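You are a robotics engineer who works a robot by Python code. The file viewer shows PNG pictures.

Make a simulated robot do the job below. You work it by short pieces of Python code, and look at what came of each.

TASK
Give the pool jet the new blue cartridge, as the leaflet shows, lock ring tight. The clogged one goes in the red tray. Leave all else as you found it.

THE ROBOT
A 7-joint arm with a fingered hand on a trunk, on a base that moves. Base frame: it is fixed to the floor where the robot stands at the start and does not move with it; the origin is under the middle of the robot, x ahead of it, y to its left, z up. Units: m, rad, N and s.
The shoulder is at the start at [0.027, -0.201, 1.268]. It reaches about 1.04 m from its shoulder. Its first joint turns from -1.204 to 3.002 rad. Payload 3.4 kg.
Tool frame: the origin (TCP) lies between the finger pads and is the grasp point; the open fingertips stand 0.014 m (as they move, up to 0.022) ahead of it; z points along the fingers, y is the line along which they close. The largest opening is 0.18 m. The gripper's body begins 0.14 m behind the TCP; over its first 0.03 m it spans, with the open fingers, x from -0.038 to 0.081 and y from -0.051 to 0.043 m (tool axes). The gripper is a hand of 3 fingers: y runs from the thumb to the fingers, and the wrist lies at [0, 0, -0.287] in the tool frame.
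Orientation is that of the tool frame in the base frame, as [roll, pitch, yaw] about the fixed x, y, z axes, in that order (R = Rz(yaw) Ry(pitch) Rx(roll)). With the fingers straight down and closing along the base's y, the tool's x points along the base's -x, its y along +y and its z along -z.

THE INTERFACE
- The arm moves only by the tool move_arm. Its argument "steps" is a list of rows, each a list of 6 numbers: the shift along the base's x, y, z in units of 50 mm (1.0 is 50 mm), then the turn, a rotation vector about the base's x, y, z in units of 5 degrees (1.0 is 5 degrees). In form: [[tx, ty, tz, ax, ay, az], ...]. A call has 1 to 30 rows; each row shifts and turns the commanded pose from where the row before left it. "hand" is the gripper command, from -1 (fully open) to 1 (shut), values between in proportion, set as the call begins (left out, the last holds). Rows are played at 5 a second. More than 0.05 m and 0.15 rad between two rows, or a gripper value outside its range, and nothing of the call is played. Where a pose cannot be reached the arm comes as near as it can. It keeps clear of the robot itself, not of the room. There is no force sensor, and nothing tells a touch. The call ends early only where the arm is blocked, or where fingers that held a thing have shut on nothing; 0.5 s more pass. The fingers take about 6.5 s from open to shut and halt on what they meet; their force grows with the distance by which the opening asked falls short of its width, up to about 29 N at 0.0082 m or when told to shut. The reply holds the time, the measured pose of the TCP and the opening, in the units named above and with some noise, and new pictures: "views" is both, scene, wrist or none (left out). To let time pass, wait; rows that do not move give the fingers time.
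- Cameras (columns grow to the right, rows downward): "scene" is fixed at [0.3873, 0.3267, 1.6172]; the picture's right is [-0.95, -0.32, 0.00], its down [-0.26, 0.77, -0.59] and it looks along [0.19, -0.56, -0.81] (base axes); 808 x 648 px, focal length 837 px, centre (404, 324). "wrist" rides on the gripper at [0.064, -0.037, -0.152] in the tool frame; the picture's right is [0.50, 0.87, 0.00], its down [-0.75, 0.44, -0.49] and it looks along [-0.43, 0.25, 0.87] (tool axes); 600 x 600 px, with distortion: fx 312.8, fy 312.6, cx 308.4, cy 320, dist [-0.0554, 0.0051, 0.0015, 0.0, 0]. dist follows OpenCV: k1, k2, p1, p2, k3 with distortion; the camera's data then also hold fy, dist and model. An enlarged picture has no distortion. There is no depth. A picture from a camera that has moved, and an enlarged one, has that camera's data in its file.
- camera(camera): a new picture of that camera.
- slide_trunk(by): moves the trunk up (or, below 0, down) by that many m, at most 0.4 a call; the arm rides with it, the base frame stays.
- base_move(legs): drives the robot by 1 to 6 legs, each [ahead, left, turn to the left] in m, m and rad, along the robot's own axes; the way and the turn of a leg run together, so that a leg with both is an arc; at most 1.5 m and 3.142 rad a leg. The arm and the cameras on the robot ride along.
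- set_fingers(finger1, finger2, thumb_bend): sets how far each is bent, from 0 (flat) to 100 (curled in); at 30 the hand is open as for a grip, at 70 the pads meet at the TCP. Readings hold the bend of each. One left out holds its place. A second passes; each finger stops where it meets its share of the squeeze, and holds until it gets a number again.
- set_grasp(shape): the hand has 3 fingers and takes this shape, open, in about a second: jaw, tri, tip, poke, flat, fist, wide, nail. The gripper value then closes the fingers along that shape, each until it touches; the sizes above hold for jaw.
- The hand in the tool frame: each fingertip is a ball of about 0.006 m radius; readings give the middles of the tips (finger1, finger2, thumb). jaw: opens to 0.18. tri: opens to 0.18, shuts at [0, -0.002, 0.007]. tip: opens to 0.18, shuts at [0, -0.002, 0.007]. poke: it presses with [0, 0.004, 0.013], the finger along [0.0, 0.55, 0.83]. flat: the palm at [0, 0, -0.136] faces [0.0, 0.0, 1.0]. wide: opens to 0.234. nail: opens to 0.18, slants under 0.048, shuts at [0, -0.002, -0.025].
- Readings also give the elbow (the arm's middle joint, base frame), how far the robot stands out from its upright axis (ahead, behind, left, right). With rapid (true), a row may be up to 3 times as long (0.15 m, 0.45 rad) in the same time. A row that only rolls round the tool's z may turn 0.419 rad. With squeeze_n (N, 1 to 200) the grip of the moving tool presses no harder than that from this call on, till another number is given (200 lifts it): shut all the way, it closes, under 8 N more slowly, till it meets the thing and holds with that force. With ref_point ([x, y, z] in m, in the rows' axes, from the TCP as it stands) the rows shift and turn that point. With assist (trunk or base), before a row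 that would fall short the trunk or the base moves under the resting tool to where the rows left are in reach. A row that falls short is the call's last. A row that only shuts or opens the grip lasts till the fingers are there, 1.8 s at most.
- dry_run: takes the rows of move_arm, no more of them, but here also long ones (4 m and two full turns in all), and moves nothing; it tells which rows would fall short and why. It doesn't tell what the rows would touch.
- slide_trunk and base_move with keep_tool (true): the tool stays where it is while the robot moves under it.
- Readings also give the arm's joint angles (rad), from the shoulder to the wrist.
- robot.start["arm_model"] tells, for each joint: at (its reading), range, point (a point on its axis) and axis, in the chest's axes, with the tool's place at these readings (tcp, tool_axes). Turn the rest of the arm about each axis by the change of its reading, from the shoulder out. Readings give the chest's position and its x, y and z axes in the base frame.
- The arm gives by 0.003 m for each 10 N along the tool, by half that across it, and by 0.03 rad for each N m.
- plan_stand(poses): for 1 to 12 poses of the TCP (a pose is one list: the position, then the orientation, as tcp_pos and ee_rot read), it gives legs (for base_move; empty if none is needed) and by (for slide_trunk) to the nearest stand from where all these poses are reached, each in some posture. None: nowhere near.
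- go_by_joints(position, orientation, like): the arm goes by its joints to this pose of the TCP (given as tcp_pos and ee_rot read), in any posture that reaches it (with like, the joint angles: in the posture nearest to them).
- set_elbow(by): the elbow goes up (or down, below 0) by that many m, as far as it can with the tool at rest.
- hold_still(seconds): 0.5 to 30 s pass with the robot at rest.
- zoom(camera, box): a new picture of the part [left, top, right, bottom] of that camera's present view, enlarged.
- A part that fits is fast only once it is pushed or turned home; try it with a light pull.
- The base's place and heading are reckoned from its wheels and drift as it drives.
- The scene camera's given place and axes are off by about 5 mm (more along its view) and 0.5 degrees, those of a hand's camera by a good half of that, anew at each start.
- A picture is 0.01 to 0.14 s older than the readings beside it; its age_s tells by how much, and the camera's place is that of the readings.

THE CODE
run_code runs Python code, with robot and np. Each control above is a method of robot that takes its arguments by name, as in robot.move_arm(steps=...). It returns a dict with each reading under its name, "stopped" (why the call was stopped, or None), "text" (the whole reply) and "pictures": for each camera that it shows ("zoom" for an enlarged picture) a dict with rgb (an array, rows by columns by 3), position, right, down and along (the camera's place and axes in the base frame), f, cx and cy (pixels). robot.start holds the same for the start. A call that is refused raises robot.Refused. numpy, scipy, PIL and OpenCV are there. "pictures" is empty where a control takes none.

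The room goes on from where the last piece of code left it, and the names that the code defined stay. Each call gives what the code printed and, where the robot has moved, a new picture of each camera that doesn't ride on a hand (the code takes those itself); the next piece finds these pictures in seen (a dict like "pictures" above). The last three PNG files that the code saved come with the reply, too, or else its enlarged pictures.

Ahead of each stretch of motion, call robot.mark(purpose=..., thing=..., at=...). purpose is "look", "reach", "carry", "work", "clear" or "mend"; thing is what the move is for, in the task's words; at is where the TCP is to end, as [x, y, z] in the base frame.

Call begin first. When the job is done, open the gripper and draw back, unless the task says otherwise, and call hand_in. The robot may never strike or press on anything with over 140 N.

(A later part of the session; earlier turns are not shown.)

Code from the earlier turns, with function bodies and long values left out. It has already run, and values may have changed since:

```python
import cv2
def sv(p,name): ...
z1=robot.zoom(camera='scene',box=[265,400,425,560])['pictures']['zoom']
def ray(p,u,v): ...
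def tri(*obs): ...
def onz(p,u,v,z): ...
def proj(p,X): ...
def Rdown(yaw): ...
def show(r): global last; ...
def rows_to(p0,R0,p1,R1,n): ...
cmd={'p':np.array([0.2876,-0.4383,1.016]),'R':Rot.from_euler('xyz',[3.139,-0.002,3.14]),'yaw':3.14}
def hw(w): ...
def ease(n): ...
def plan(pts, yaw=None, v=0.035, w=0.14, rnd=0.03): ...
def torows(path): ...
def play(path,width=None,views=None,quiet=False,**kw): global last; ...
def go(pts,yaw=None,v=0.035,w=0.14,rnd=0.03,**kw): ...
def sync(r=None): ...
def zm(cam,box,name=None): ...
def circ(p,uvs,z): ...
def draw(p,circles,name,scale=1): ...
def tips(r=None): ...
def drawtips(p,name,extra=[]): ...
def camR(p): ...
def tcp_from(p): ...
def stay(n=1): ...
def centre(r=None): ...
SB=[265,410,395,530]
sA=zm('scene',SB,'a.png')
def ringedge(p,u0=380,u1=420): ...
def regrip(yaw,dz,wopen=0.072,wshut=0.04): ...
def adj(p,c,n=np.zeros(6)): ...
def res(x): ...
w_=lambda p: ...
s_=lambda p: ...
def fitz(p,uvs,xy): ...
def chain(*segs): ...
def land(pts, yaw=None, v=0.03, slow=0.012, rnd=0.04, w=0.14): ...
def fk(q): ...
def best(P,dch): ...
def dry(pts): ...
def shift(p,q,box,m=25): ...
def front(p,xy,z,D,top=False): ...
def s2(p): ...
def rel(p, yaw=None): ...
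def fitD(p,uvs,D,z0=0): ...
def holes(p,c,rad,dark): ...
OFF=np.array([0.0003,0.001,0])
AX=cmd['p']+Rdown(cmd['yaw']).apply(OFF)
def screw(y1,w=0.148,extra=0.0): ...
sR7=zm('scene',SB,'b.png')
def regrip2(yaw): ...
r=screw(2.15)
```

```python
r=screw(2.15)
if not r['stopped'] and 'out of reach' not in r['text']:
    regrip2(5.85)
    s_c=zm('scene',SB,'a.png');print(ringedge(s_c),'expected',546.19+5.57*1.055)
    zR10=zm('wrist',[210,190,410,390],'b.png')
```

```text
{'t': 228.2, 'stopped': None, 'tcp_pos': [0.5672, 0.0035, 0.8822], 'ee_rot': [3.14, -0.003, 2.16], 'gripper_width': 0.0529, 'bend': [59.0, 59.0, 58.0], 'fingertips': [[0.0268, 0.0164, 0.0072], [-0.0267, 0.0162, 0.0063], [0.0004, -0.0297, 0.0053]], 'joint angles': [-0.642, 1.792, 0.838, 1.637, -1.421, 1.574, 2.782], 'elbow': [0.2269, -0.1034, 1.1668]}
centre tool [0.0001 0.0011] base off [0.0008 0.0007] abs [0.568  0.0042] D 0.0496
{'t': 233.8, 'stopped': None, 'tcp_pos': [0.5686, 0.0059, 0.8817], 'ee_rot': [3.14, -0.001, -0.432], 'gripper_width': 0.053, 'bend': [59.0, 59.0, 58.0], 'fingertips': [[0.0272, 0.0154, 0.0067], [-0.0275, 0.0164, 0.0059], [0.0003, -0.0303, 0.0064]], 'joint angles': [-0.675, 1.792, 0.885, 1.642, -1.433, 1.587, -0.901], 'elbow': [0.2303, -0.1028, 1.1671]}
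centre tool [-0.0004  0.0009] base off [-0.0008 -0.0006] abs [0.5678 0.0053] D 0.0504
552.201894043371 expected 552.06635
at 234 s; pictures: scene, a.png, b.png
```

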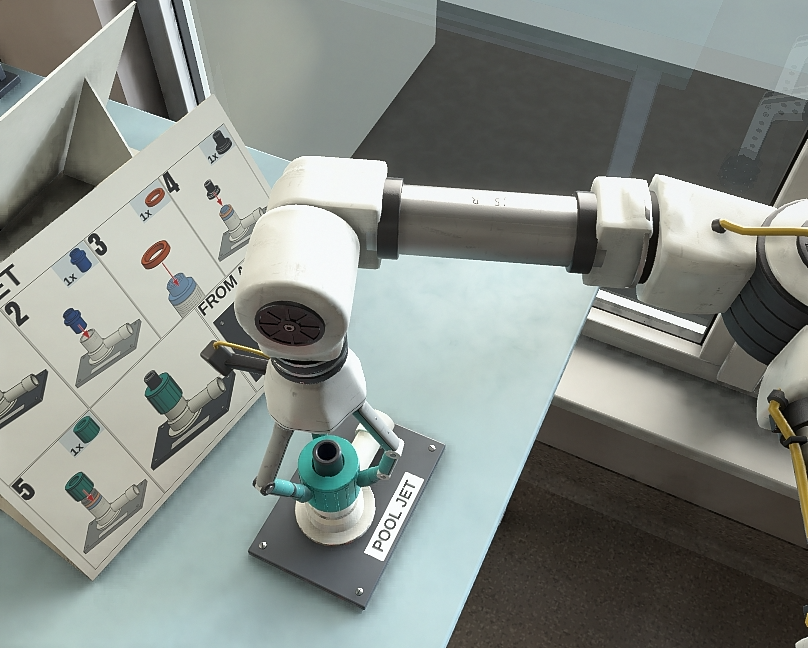

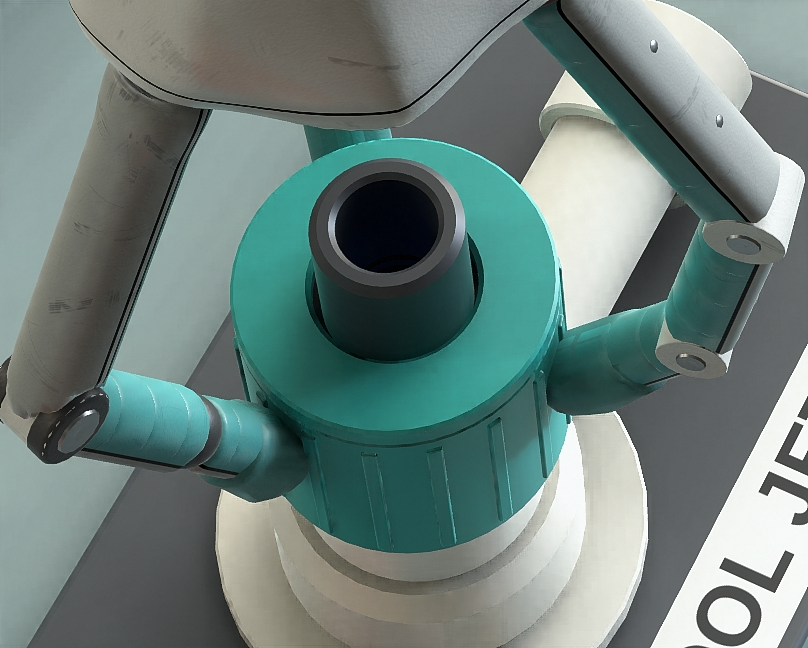

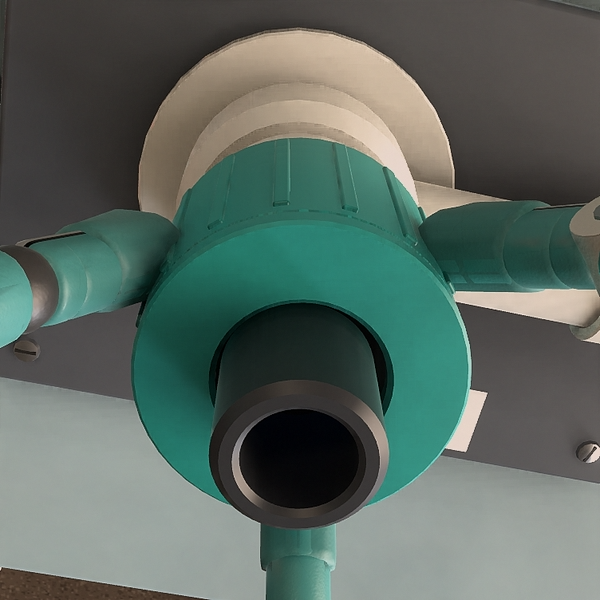

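```python
r=screw(3.70)
s_d=zm('scene',SB,'a.png');print(ringedge(s_d),'expected',552.2+2.15*1.055)
zR11=zm('wrist',[210,190,410,390],'b.png');print('ribs in hand',shift(zR10,zR11,[215,150,400,215]))
```

```text
{'t': 237.9, 'stopped': None, 'tcp_pos': [0.5708, 0.0048, 0.8811], 'ee_rot': [3.138, -0.001, -2.579], 'gripper_width': 0.0527, 'bend': [59.0, 59.0, 58.0], 'fingertips': [[0.0287, 0.0156, 0.007], [-0.0266, 0.0172, 0.0064], [0.0003, -0.0303, 0.0064]], 'joint angles': [-0.642, 1.801, 0.836, 1.63, -1.417, 1.574, 1.236], 'elbow': [0.2263, -0.1019, 1.1696]}
centre tool [0.0006 0.0012] base off [-0.0012  0.0007] abs [0.5696 0.0055] D 0.0511
554.4957971220972 expected 554.46825
ribs in hand [ 2.1309 -9.3245  0.6185]
at 238 s; pictures: scene, a.png, b.png
```

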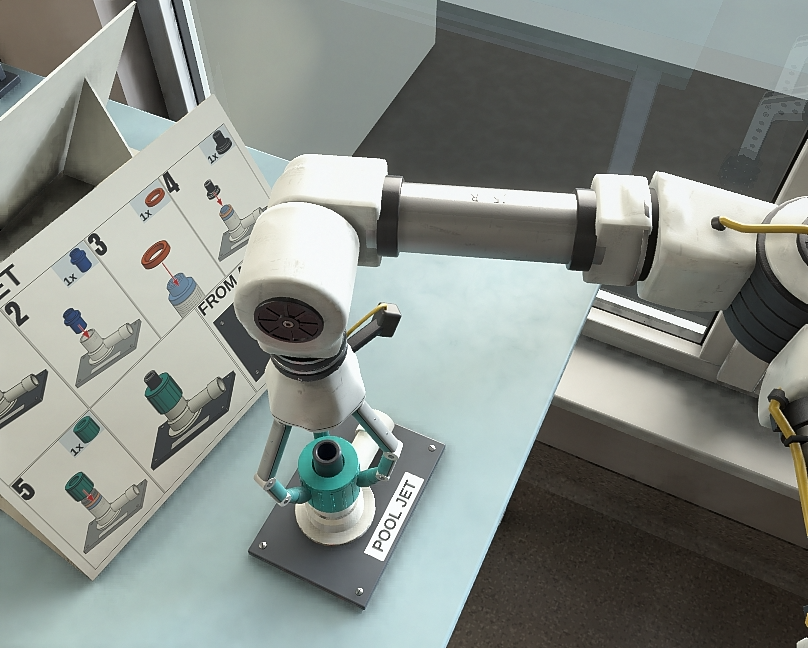

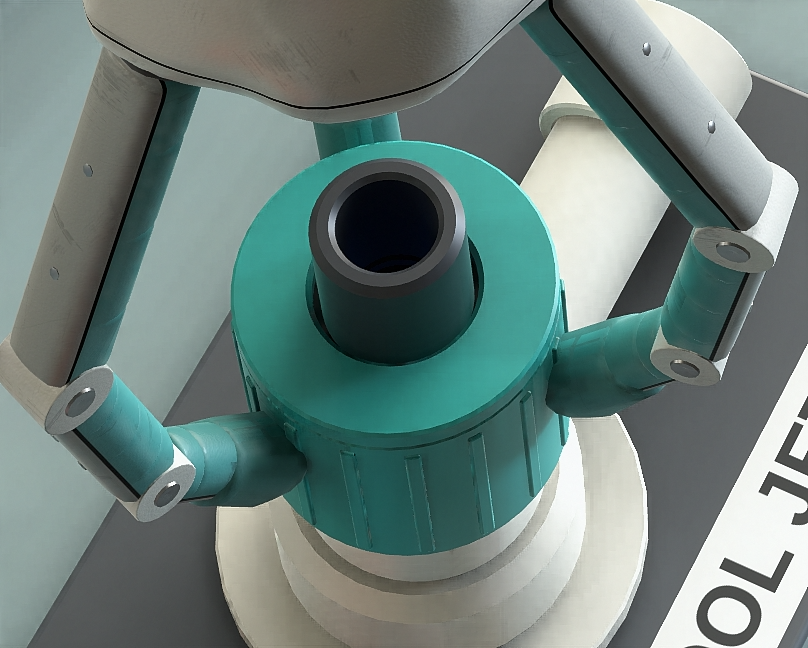

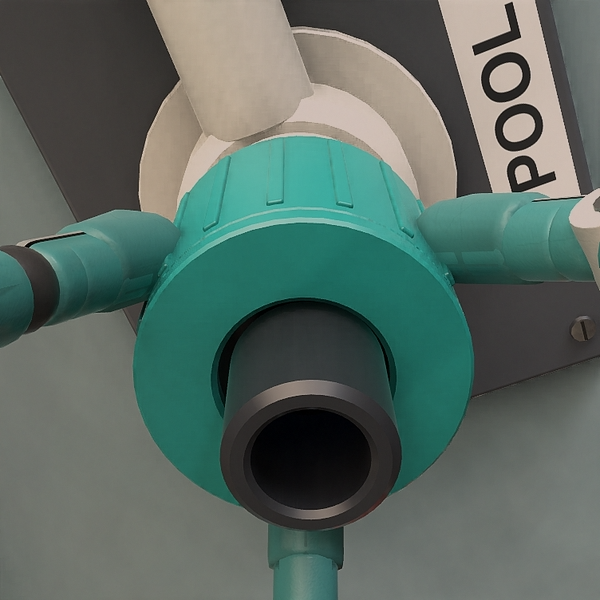

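```python
from scipy.ndimage import map_coordinates,gaussian_filter1d
ANG=np.radians(np.arange(88,165,0.1))
def unwrap(p):
    g=cv2.cvtColor(p['rgb'],cv2.COLOR_RGB2GRAY).astype(float);o=[]
    for z in np.linspace(0.852,0.874,23):
        uv=proj(s2(p),np.c_[0.5696+0.0292*np.cos(ANG),0.0044+0.0292*np.sin(ANG),np.full(len(ANG),z)])
        o.append(map_coordinates(g,[uv[:,1],uv[:,0]],order=1))
    s=np.mean(o,0);return s-gaussian_filter1d(s,40)
def turned(p,q,lo=-3,hi=19):
    a,b=unwrap(p),unwrap(q);ks=np.arange(int(lo*10),int(hi*10));cs=[np.corrcoef(a[230:700],b[230-k:700-k])[0,1] for k in ks]
    return ks[int(np.argmax(cs))]/10,round(max(cs),2)
r=screw(cmd['yaw']-0.26,w=0.07)
s_e=zm('scene',SB,'a.png');print(ringedge(s_e),'ring turned deg',turned(s_d,s_e),'hand',np.degrees(0.26))
zR12=zm('wrist',[210,190,410,390],'b.png')
```

```text
{'t': 239.5, 'stopped': None, 'tcp_pos': [0.5703, 0.0046, 0.8811], 'ee_rot': [3.138, -0.002, -2.829], 'gripper_width': 0.0527, 'bend': [59.0, 59.0, 58.0], 'fingertips': [[0.0287, 0.0156, 0.007], [-0.0266, 0.0172, 0.0064], [0.0003, -0.0303, 0.0064]], 'joint angles': [-0.623, 1.801, 0.815, 1.634, -1.414, 1.571, 1.485], 'elbow': [0.2251, -0.1033, 1.1664]}
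centre tool [0.0006 0.0012] base off [-0.001  0.001] abs [0.5693 0.0056] D 0.0511
554.782205882353 ring turned deg (np.float64(14.6), np.float64(0.75)) hand 14.896902673401405
at 240 s; pictures: scene, a.png, b.png
```

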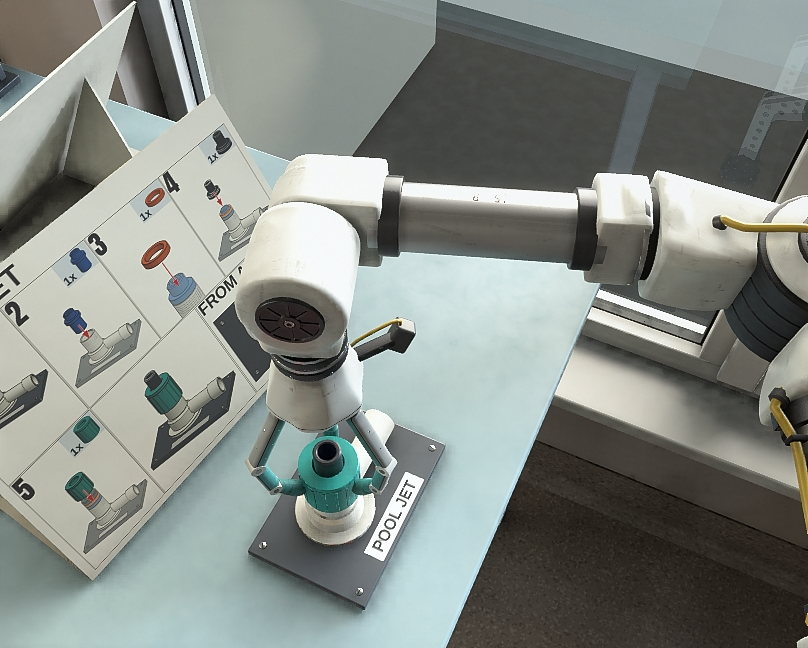

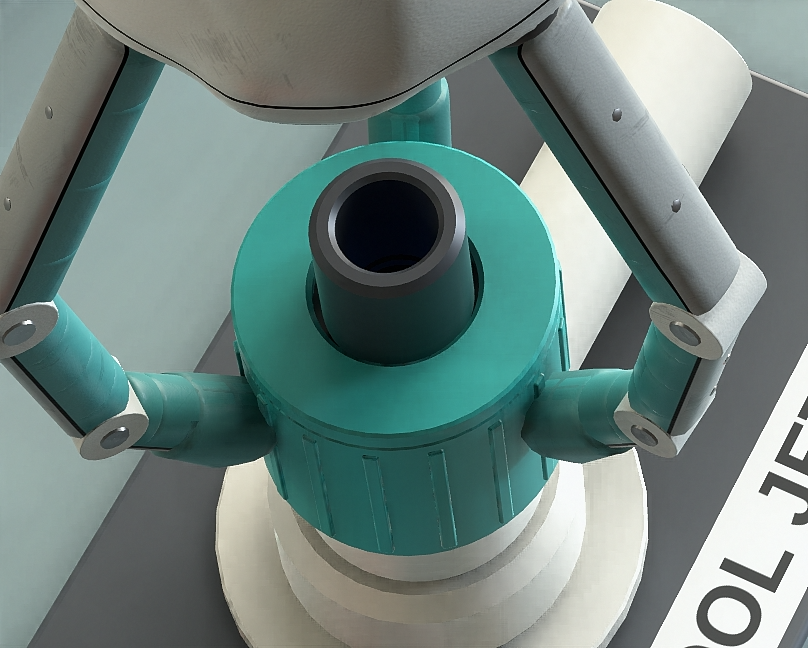

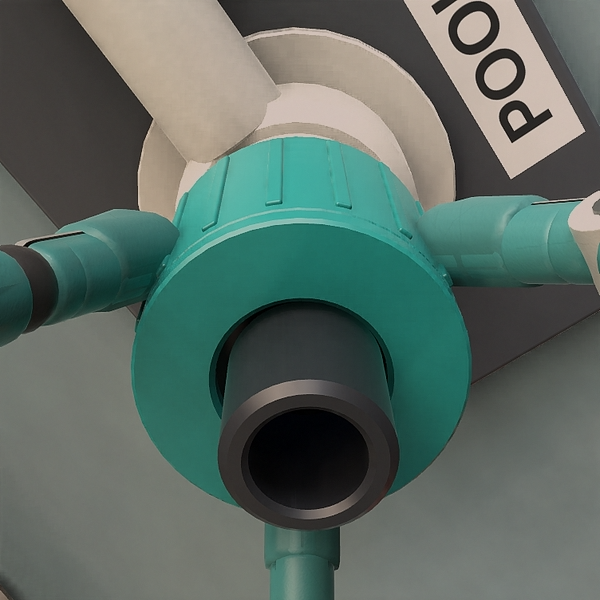

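```python
prev=s_e
for i in range(4):
    r=screw(cmd['yaw']-0.2,w=0.07)
    cur=zm('scene',SB,'a.png');t_=turned(prev,cur,-3,15);print(ringedge(cur),'ring turned deg',t_,'hand',np.degrees(0.2),'yaw lag',(r['ee_rot'][2]-cmd['yaw']+np.pi)%(2*np.pi)-np.pi);prev=cur
    zR13=zm('wrist',[210,190,410,390],'b.png');sh=shift(zR12,zR13,[250,145,370,205],35);print('ribs in hand',sh)
    if r['stopped'] or t_[0]<7 or abs(sh[0])>12: break
```

```text
{'t': 241.0, 'stopped': None, 'tcp_pos': [0.572, 0.0041, 0.8817], 'ee_rot': [3.141, 0.0, -3.007], 'gripper_width': 0.0533, 'bend': [58.0, 60.0, 58.0], 'fingertips': [[0.0311, 0.0116, 0.0058], [-0.0233, 0.0192, 0.0063], [0.0003, -0.0303, 0.0064]], 'joint angles': [-0.611, 1.805, 0.799, 1.635, -1.41, 1.562, 1.665], 'elbow': [0.2293, -0.1008, 1.1694]}
centre tool [0.0019 0.0008] base off [-0.002   0.0006] abs [0.57   0.0047] D 0.0503
554.7794583693461 ring turned deg (np.float64(2.1), np.float64(0.93)) hand 11.459155902616466 yaw lag 0.036185307179586346
ribs in hand [-20.1614  -4.1707   0.5471]
at 241 s; pictures: scene, a.png, b.png
```

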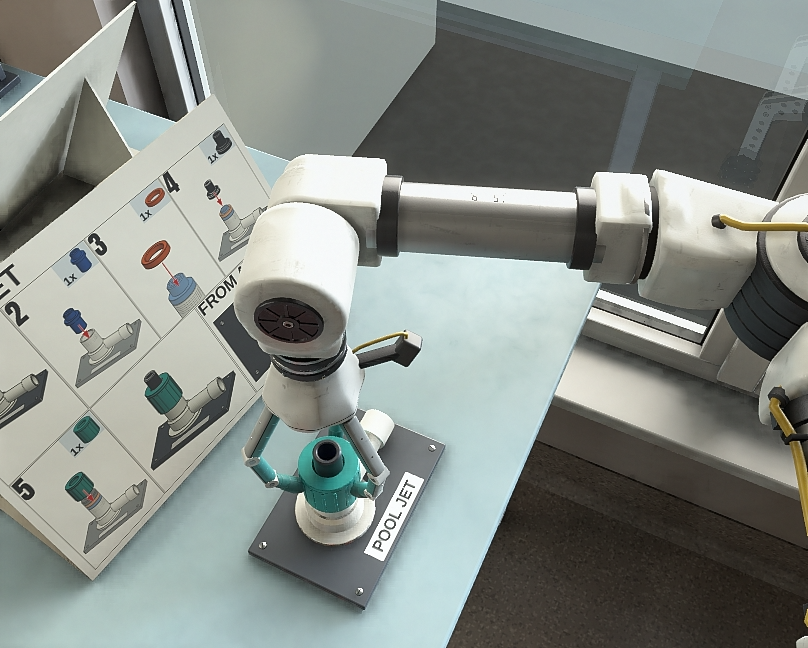

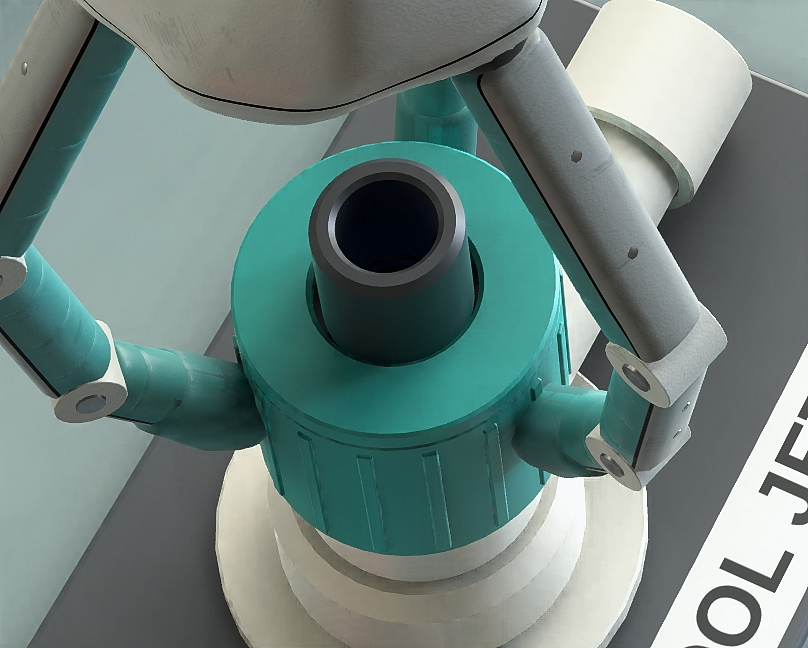

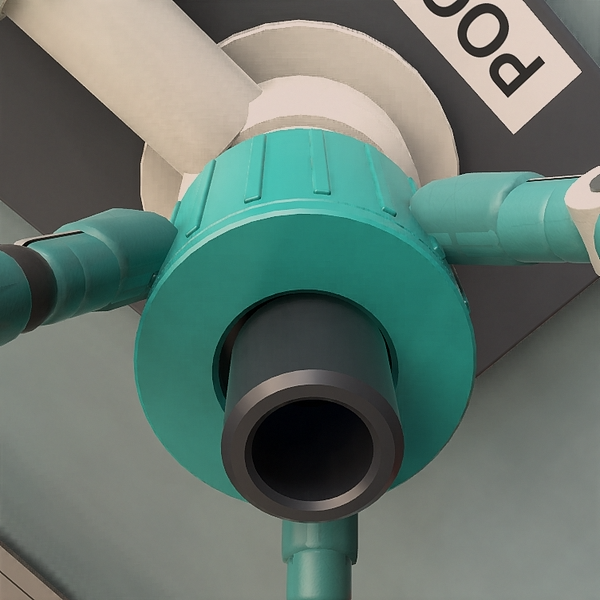

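```python
zz=zm('scene',[265,400,425,560],'a.png')
def edge2(p,u0,u1,v0,v1):
    red=p['rgb'].astype(float)[:,u0:u1,0].mean(1);g=np.gradient(red);lo=v0+np.argmax(g[v0:v1]);w=g[lo-3:lo+4];return (np.arange(lo-3,lo+4)*w).sum()/w.sum()
for u in (325,340,355,370): print(edge2(z1,u-6,u+6,440,470),edge2(zz,u-6,u+6,440,470))
print('plate',shift(z1,zz,[50,565,95,610],10))
```

```text
455.1509114031369 455.1625550660793
456.60861151427184 456.72259051504335
456.42977667493784 456.4296048970506
454.34094616639476 454.4055590650663
plate [ 0.0025 -0.0036  0.9989]
at 241 s; pictures: a.png
```

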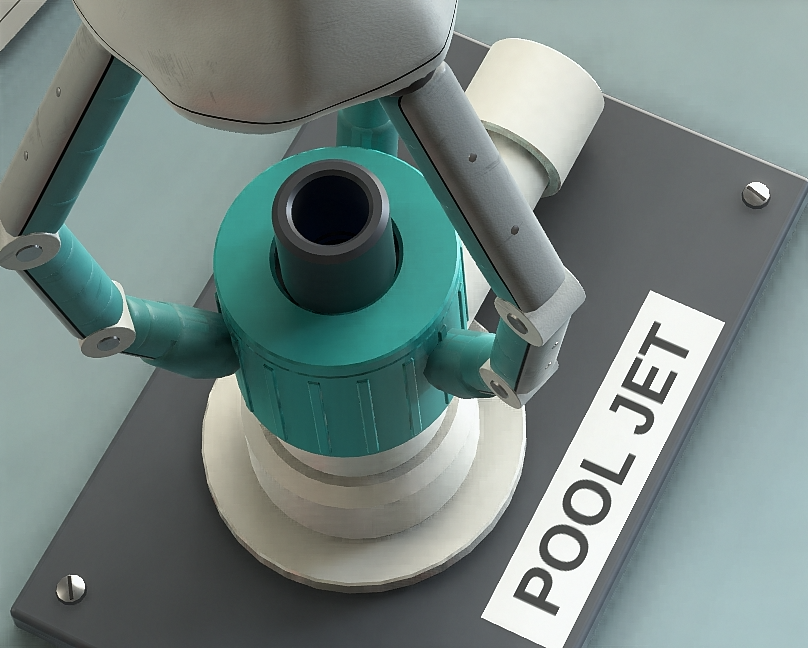

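```python
robot.mark(purpose='clear',thing='lock ring',at=[0.47,0.06,1.02])
p=cmd['p'].copy()
path=stay(5)+plan([[p[0],p[1],0.99],[0.47,0.06,1.02]],v=0.03,rnd=0.035)
d=robot.dry_run(steps=torows(path))['text'];print(d)
if d.startswith('every'):
    r=play(path,width=0.18,views='wrist');sv(r['pictures']['wrist'],'a.png')
    zf=zm('scene',SB,'b.png');print(ringedge(zf),turned(prev,zf,-8,8))
```

```text
every row is in reach
fingertips at the last pose, as now bent (base frame): [[0.437, 0.07, 1.012], [0.49, 0.082, 1.012], [0.472, 0.031, 1.013]]
{'t': 246.3, 'stopped': None, 'tcp_pos': [0.469, 0.0608, 1.0184], 'ee_rot': [3.139, 0.001, -3.039], 'gripper_width': 0.18, 'bend': [30.0, 30.0, 29.0], 'fingertips': [[0.0839, 0.049, 0.0076], [-0.0834, 0.0484, 0.0081], [0.0003, -0.0961, 0.0079]], 'joint angles': [-0.291, 1.721, 0.913, 1.883, -1.295, 1.944, 1.929], 'elbow': [0.1878, -0.1081, 1.1726]}
Traceback (most recent call last):
  File "code78", line 8, in <module>
    zf=zm('scene',SB,'b.png');print(ringedge(zf),turned(prev,zf,-8,8))
                                                 ~~~~~~^^^^^^^^^^^^^^
  File "code75", line 11, in turned
    a,b=unwrap(p),unwrap(q);ks=np.arange(int(lo*10),int(hi*10));cs=[np.corrcoef(a[230:700],b[230-k:700-k])[0,1] for k in ks]
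                                                                    ~~~~~~~~~~~^^^^^^^^^^^^^^^^^^^^^^^^^^^
ValueError: all the input array dimensions except for the concatenation axis must match exactly, but along dimension 1, the array at index 0 has size 470 and the array at index 1 has size 460
at 246 s; pictures: scene, a.png, b.png
```

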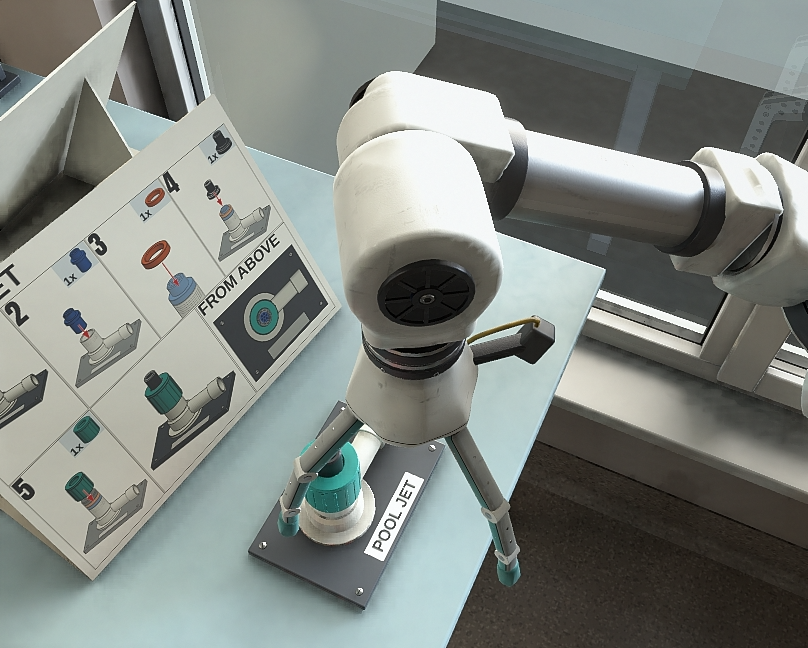

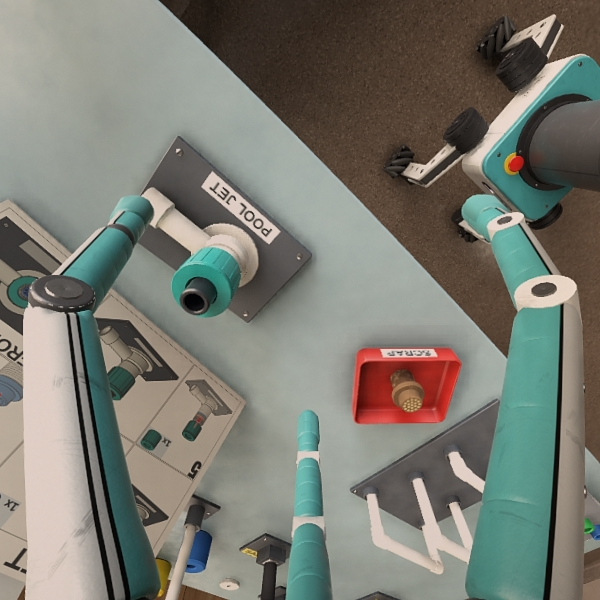

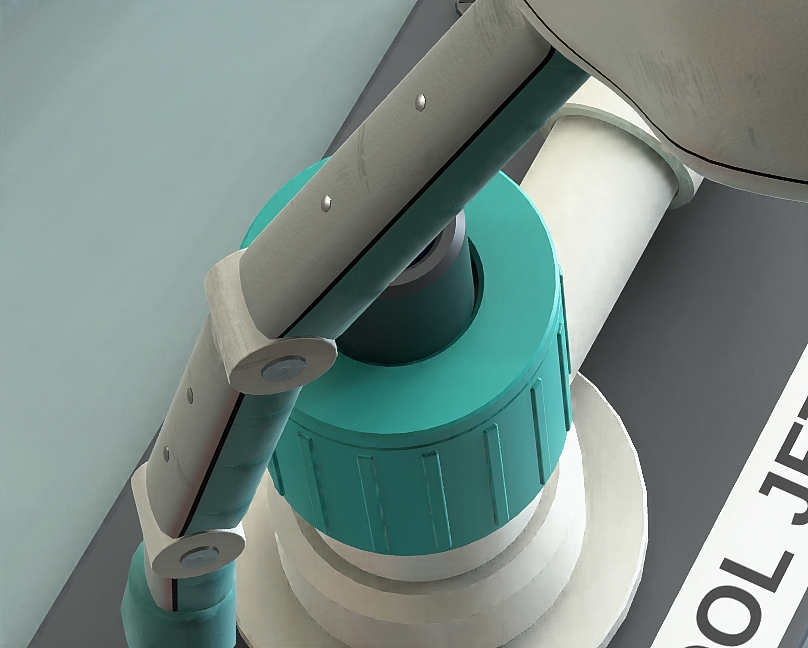

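Request:
hand_in()

```text
Handed in.
```

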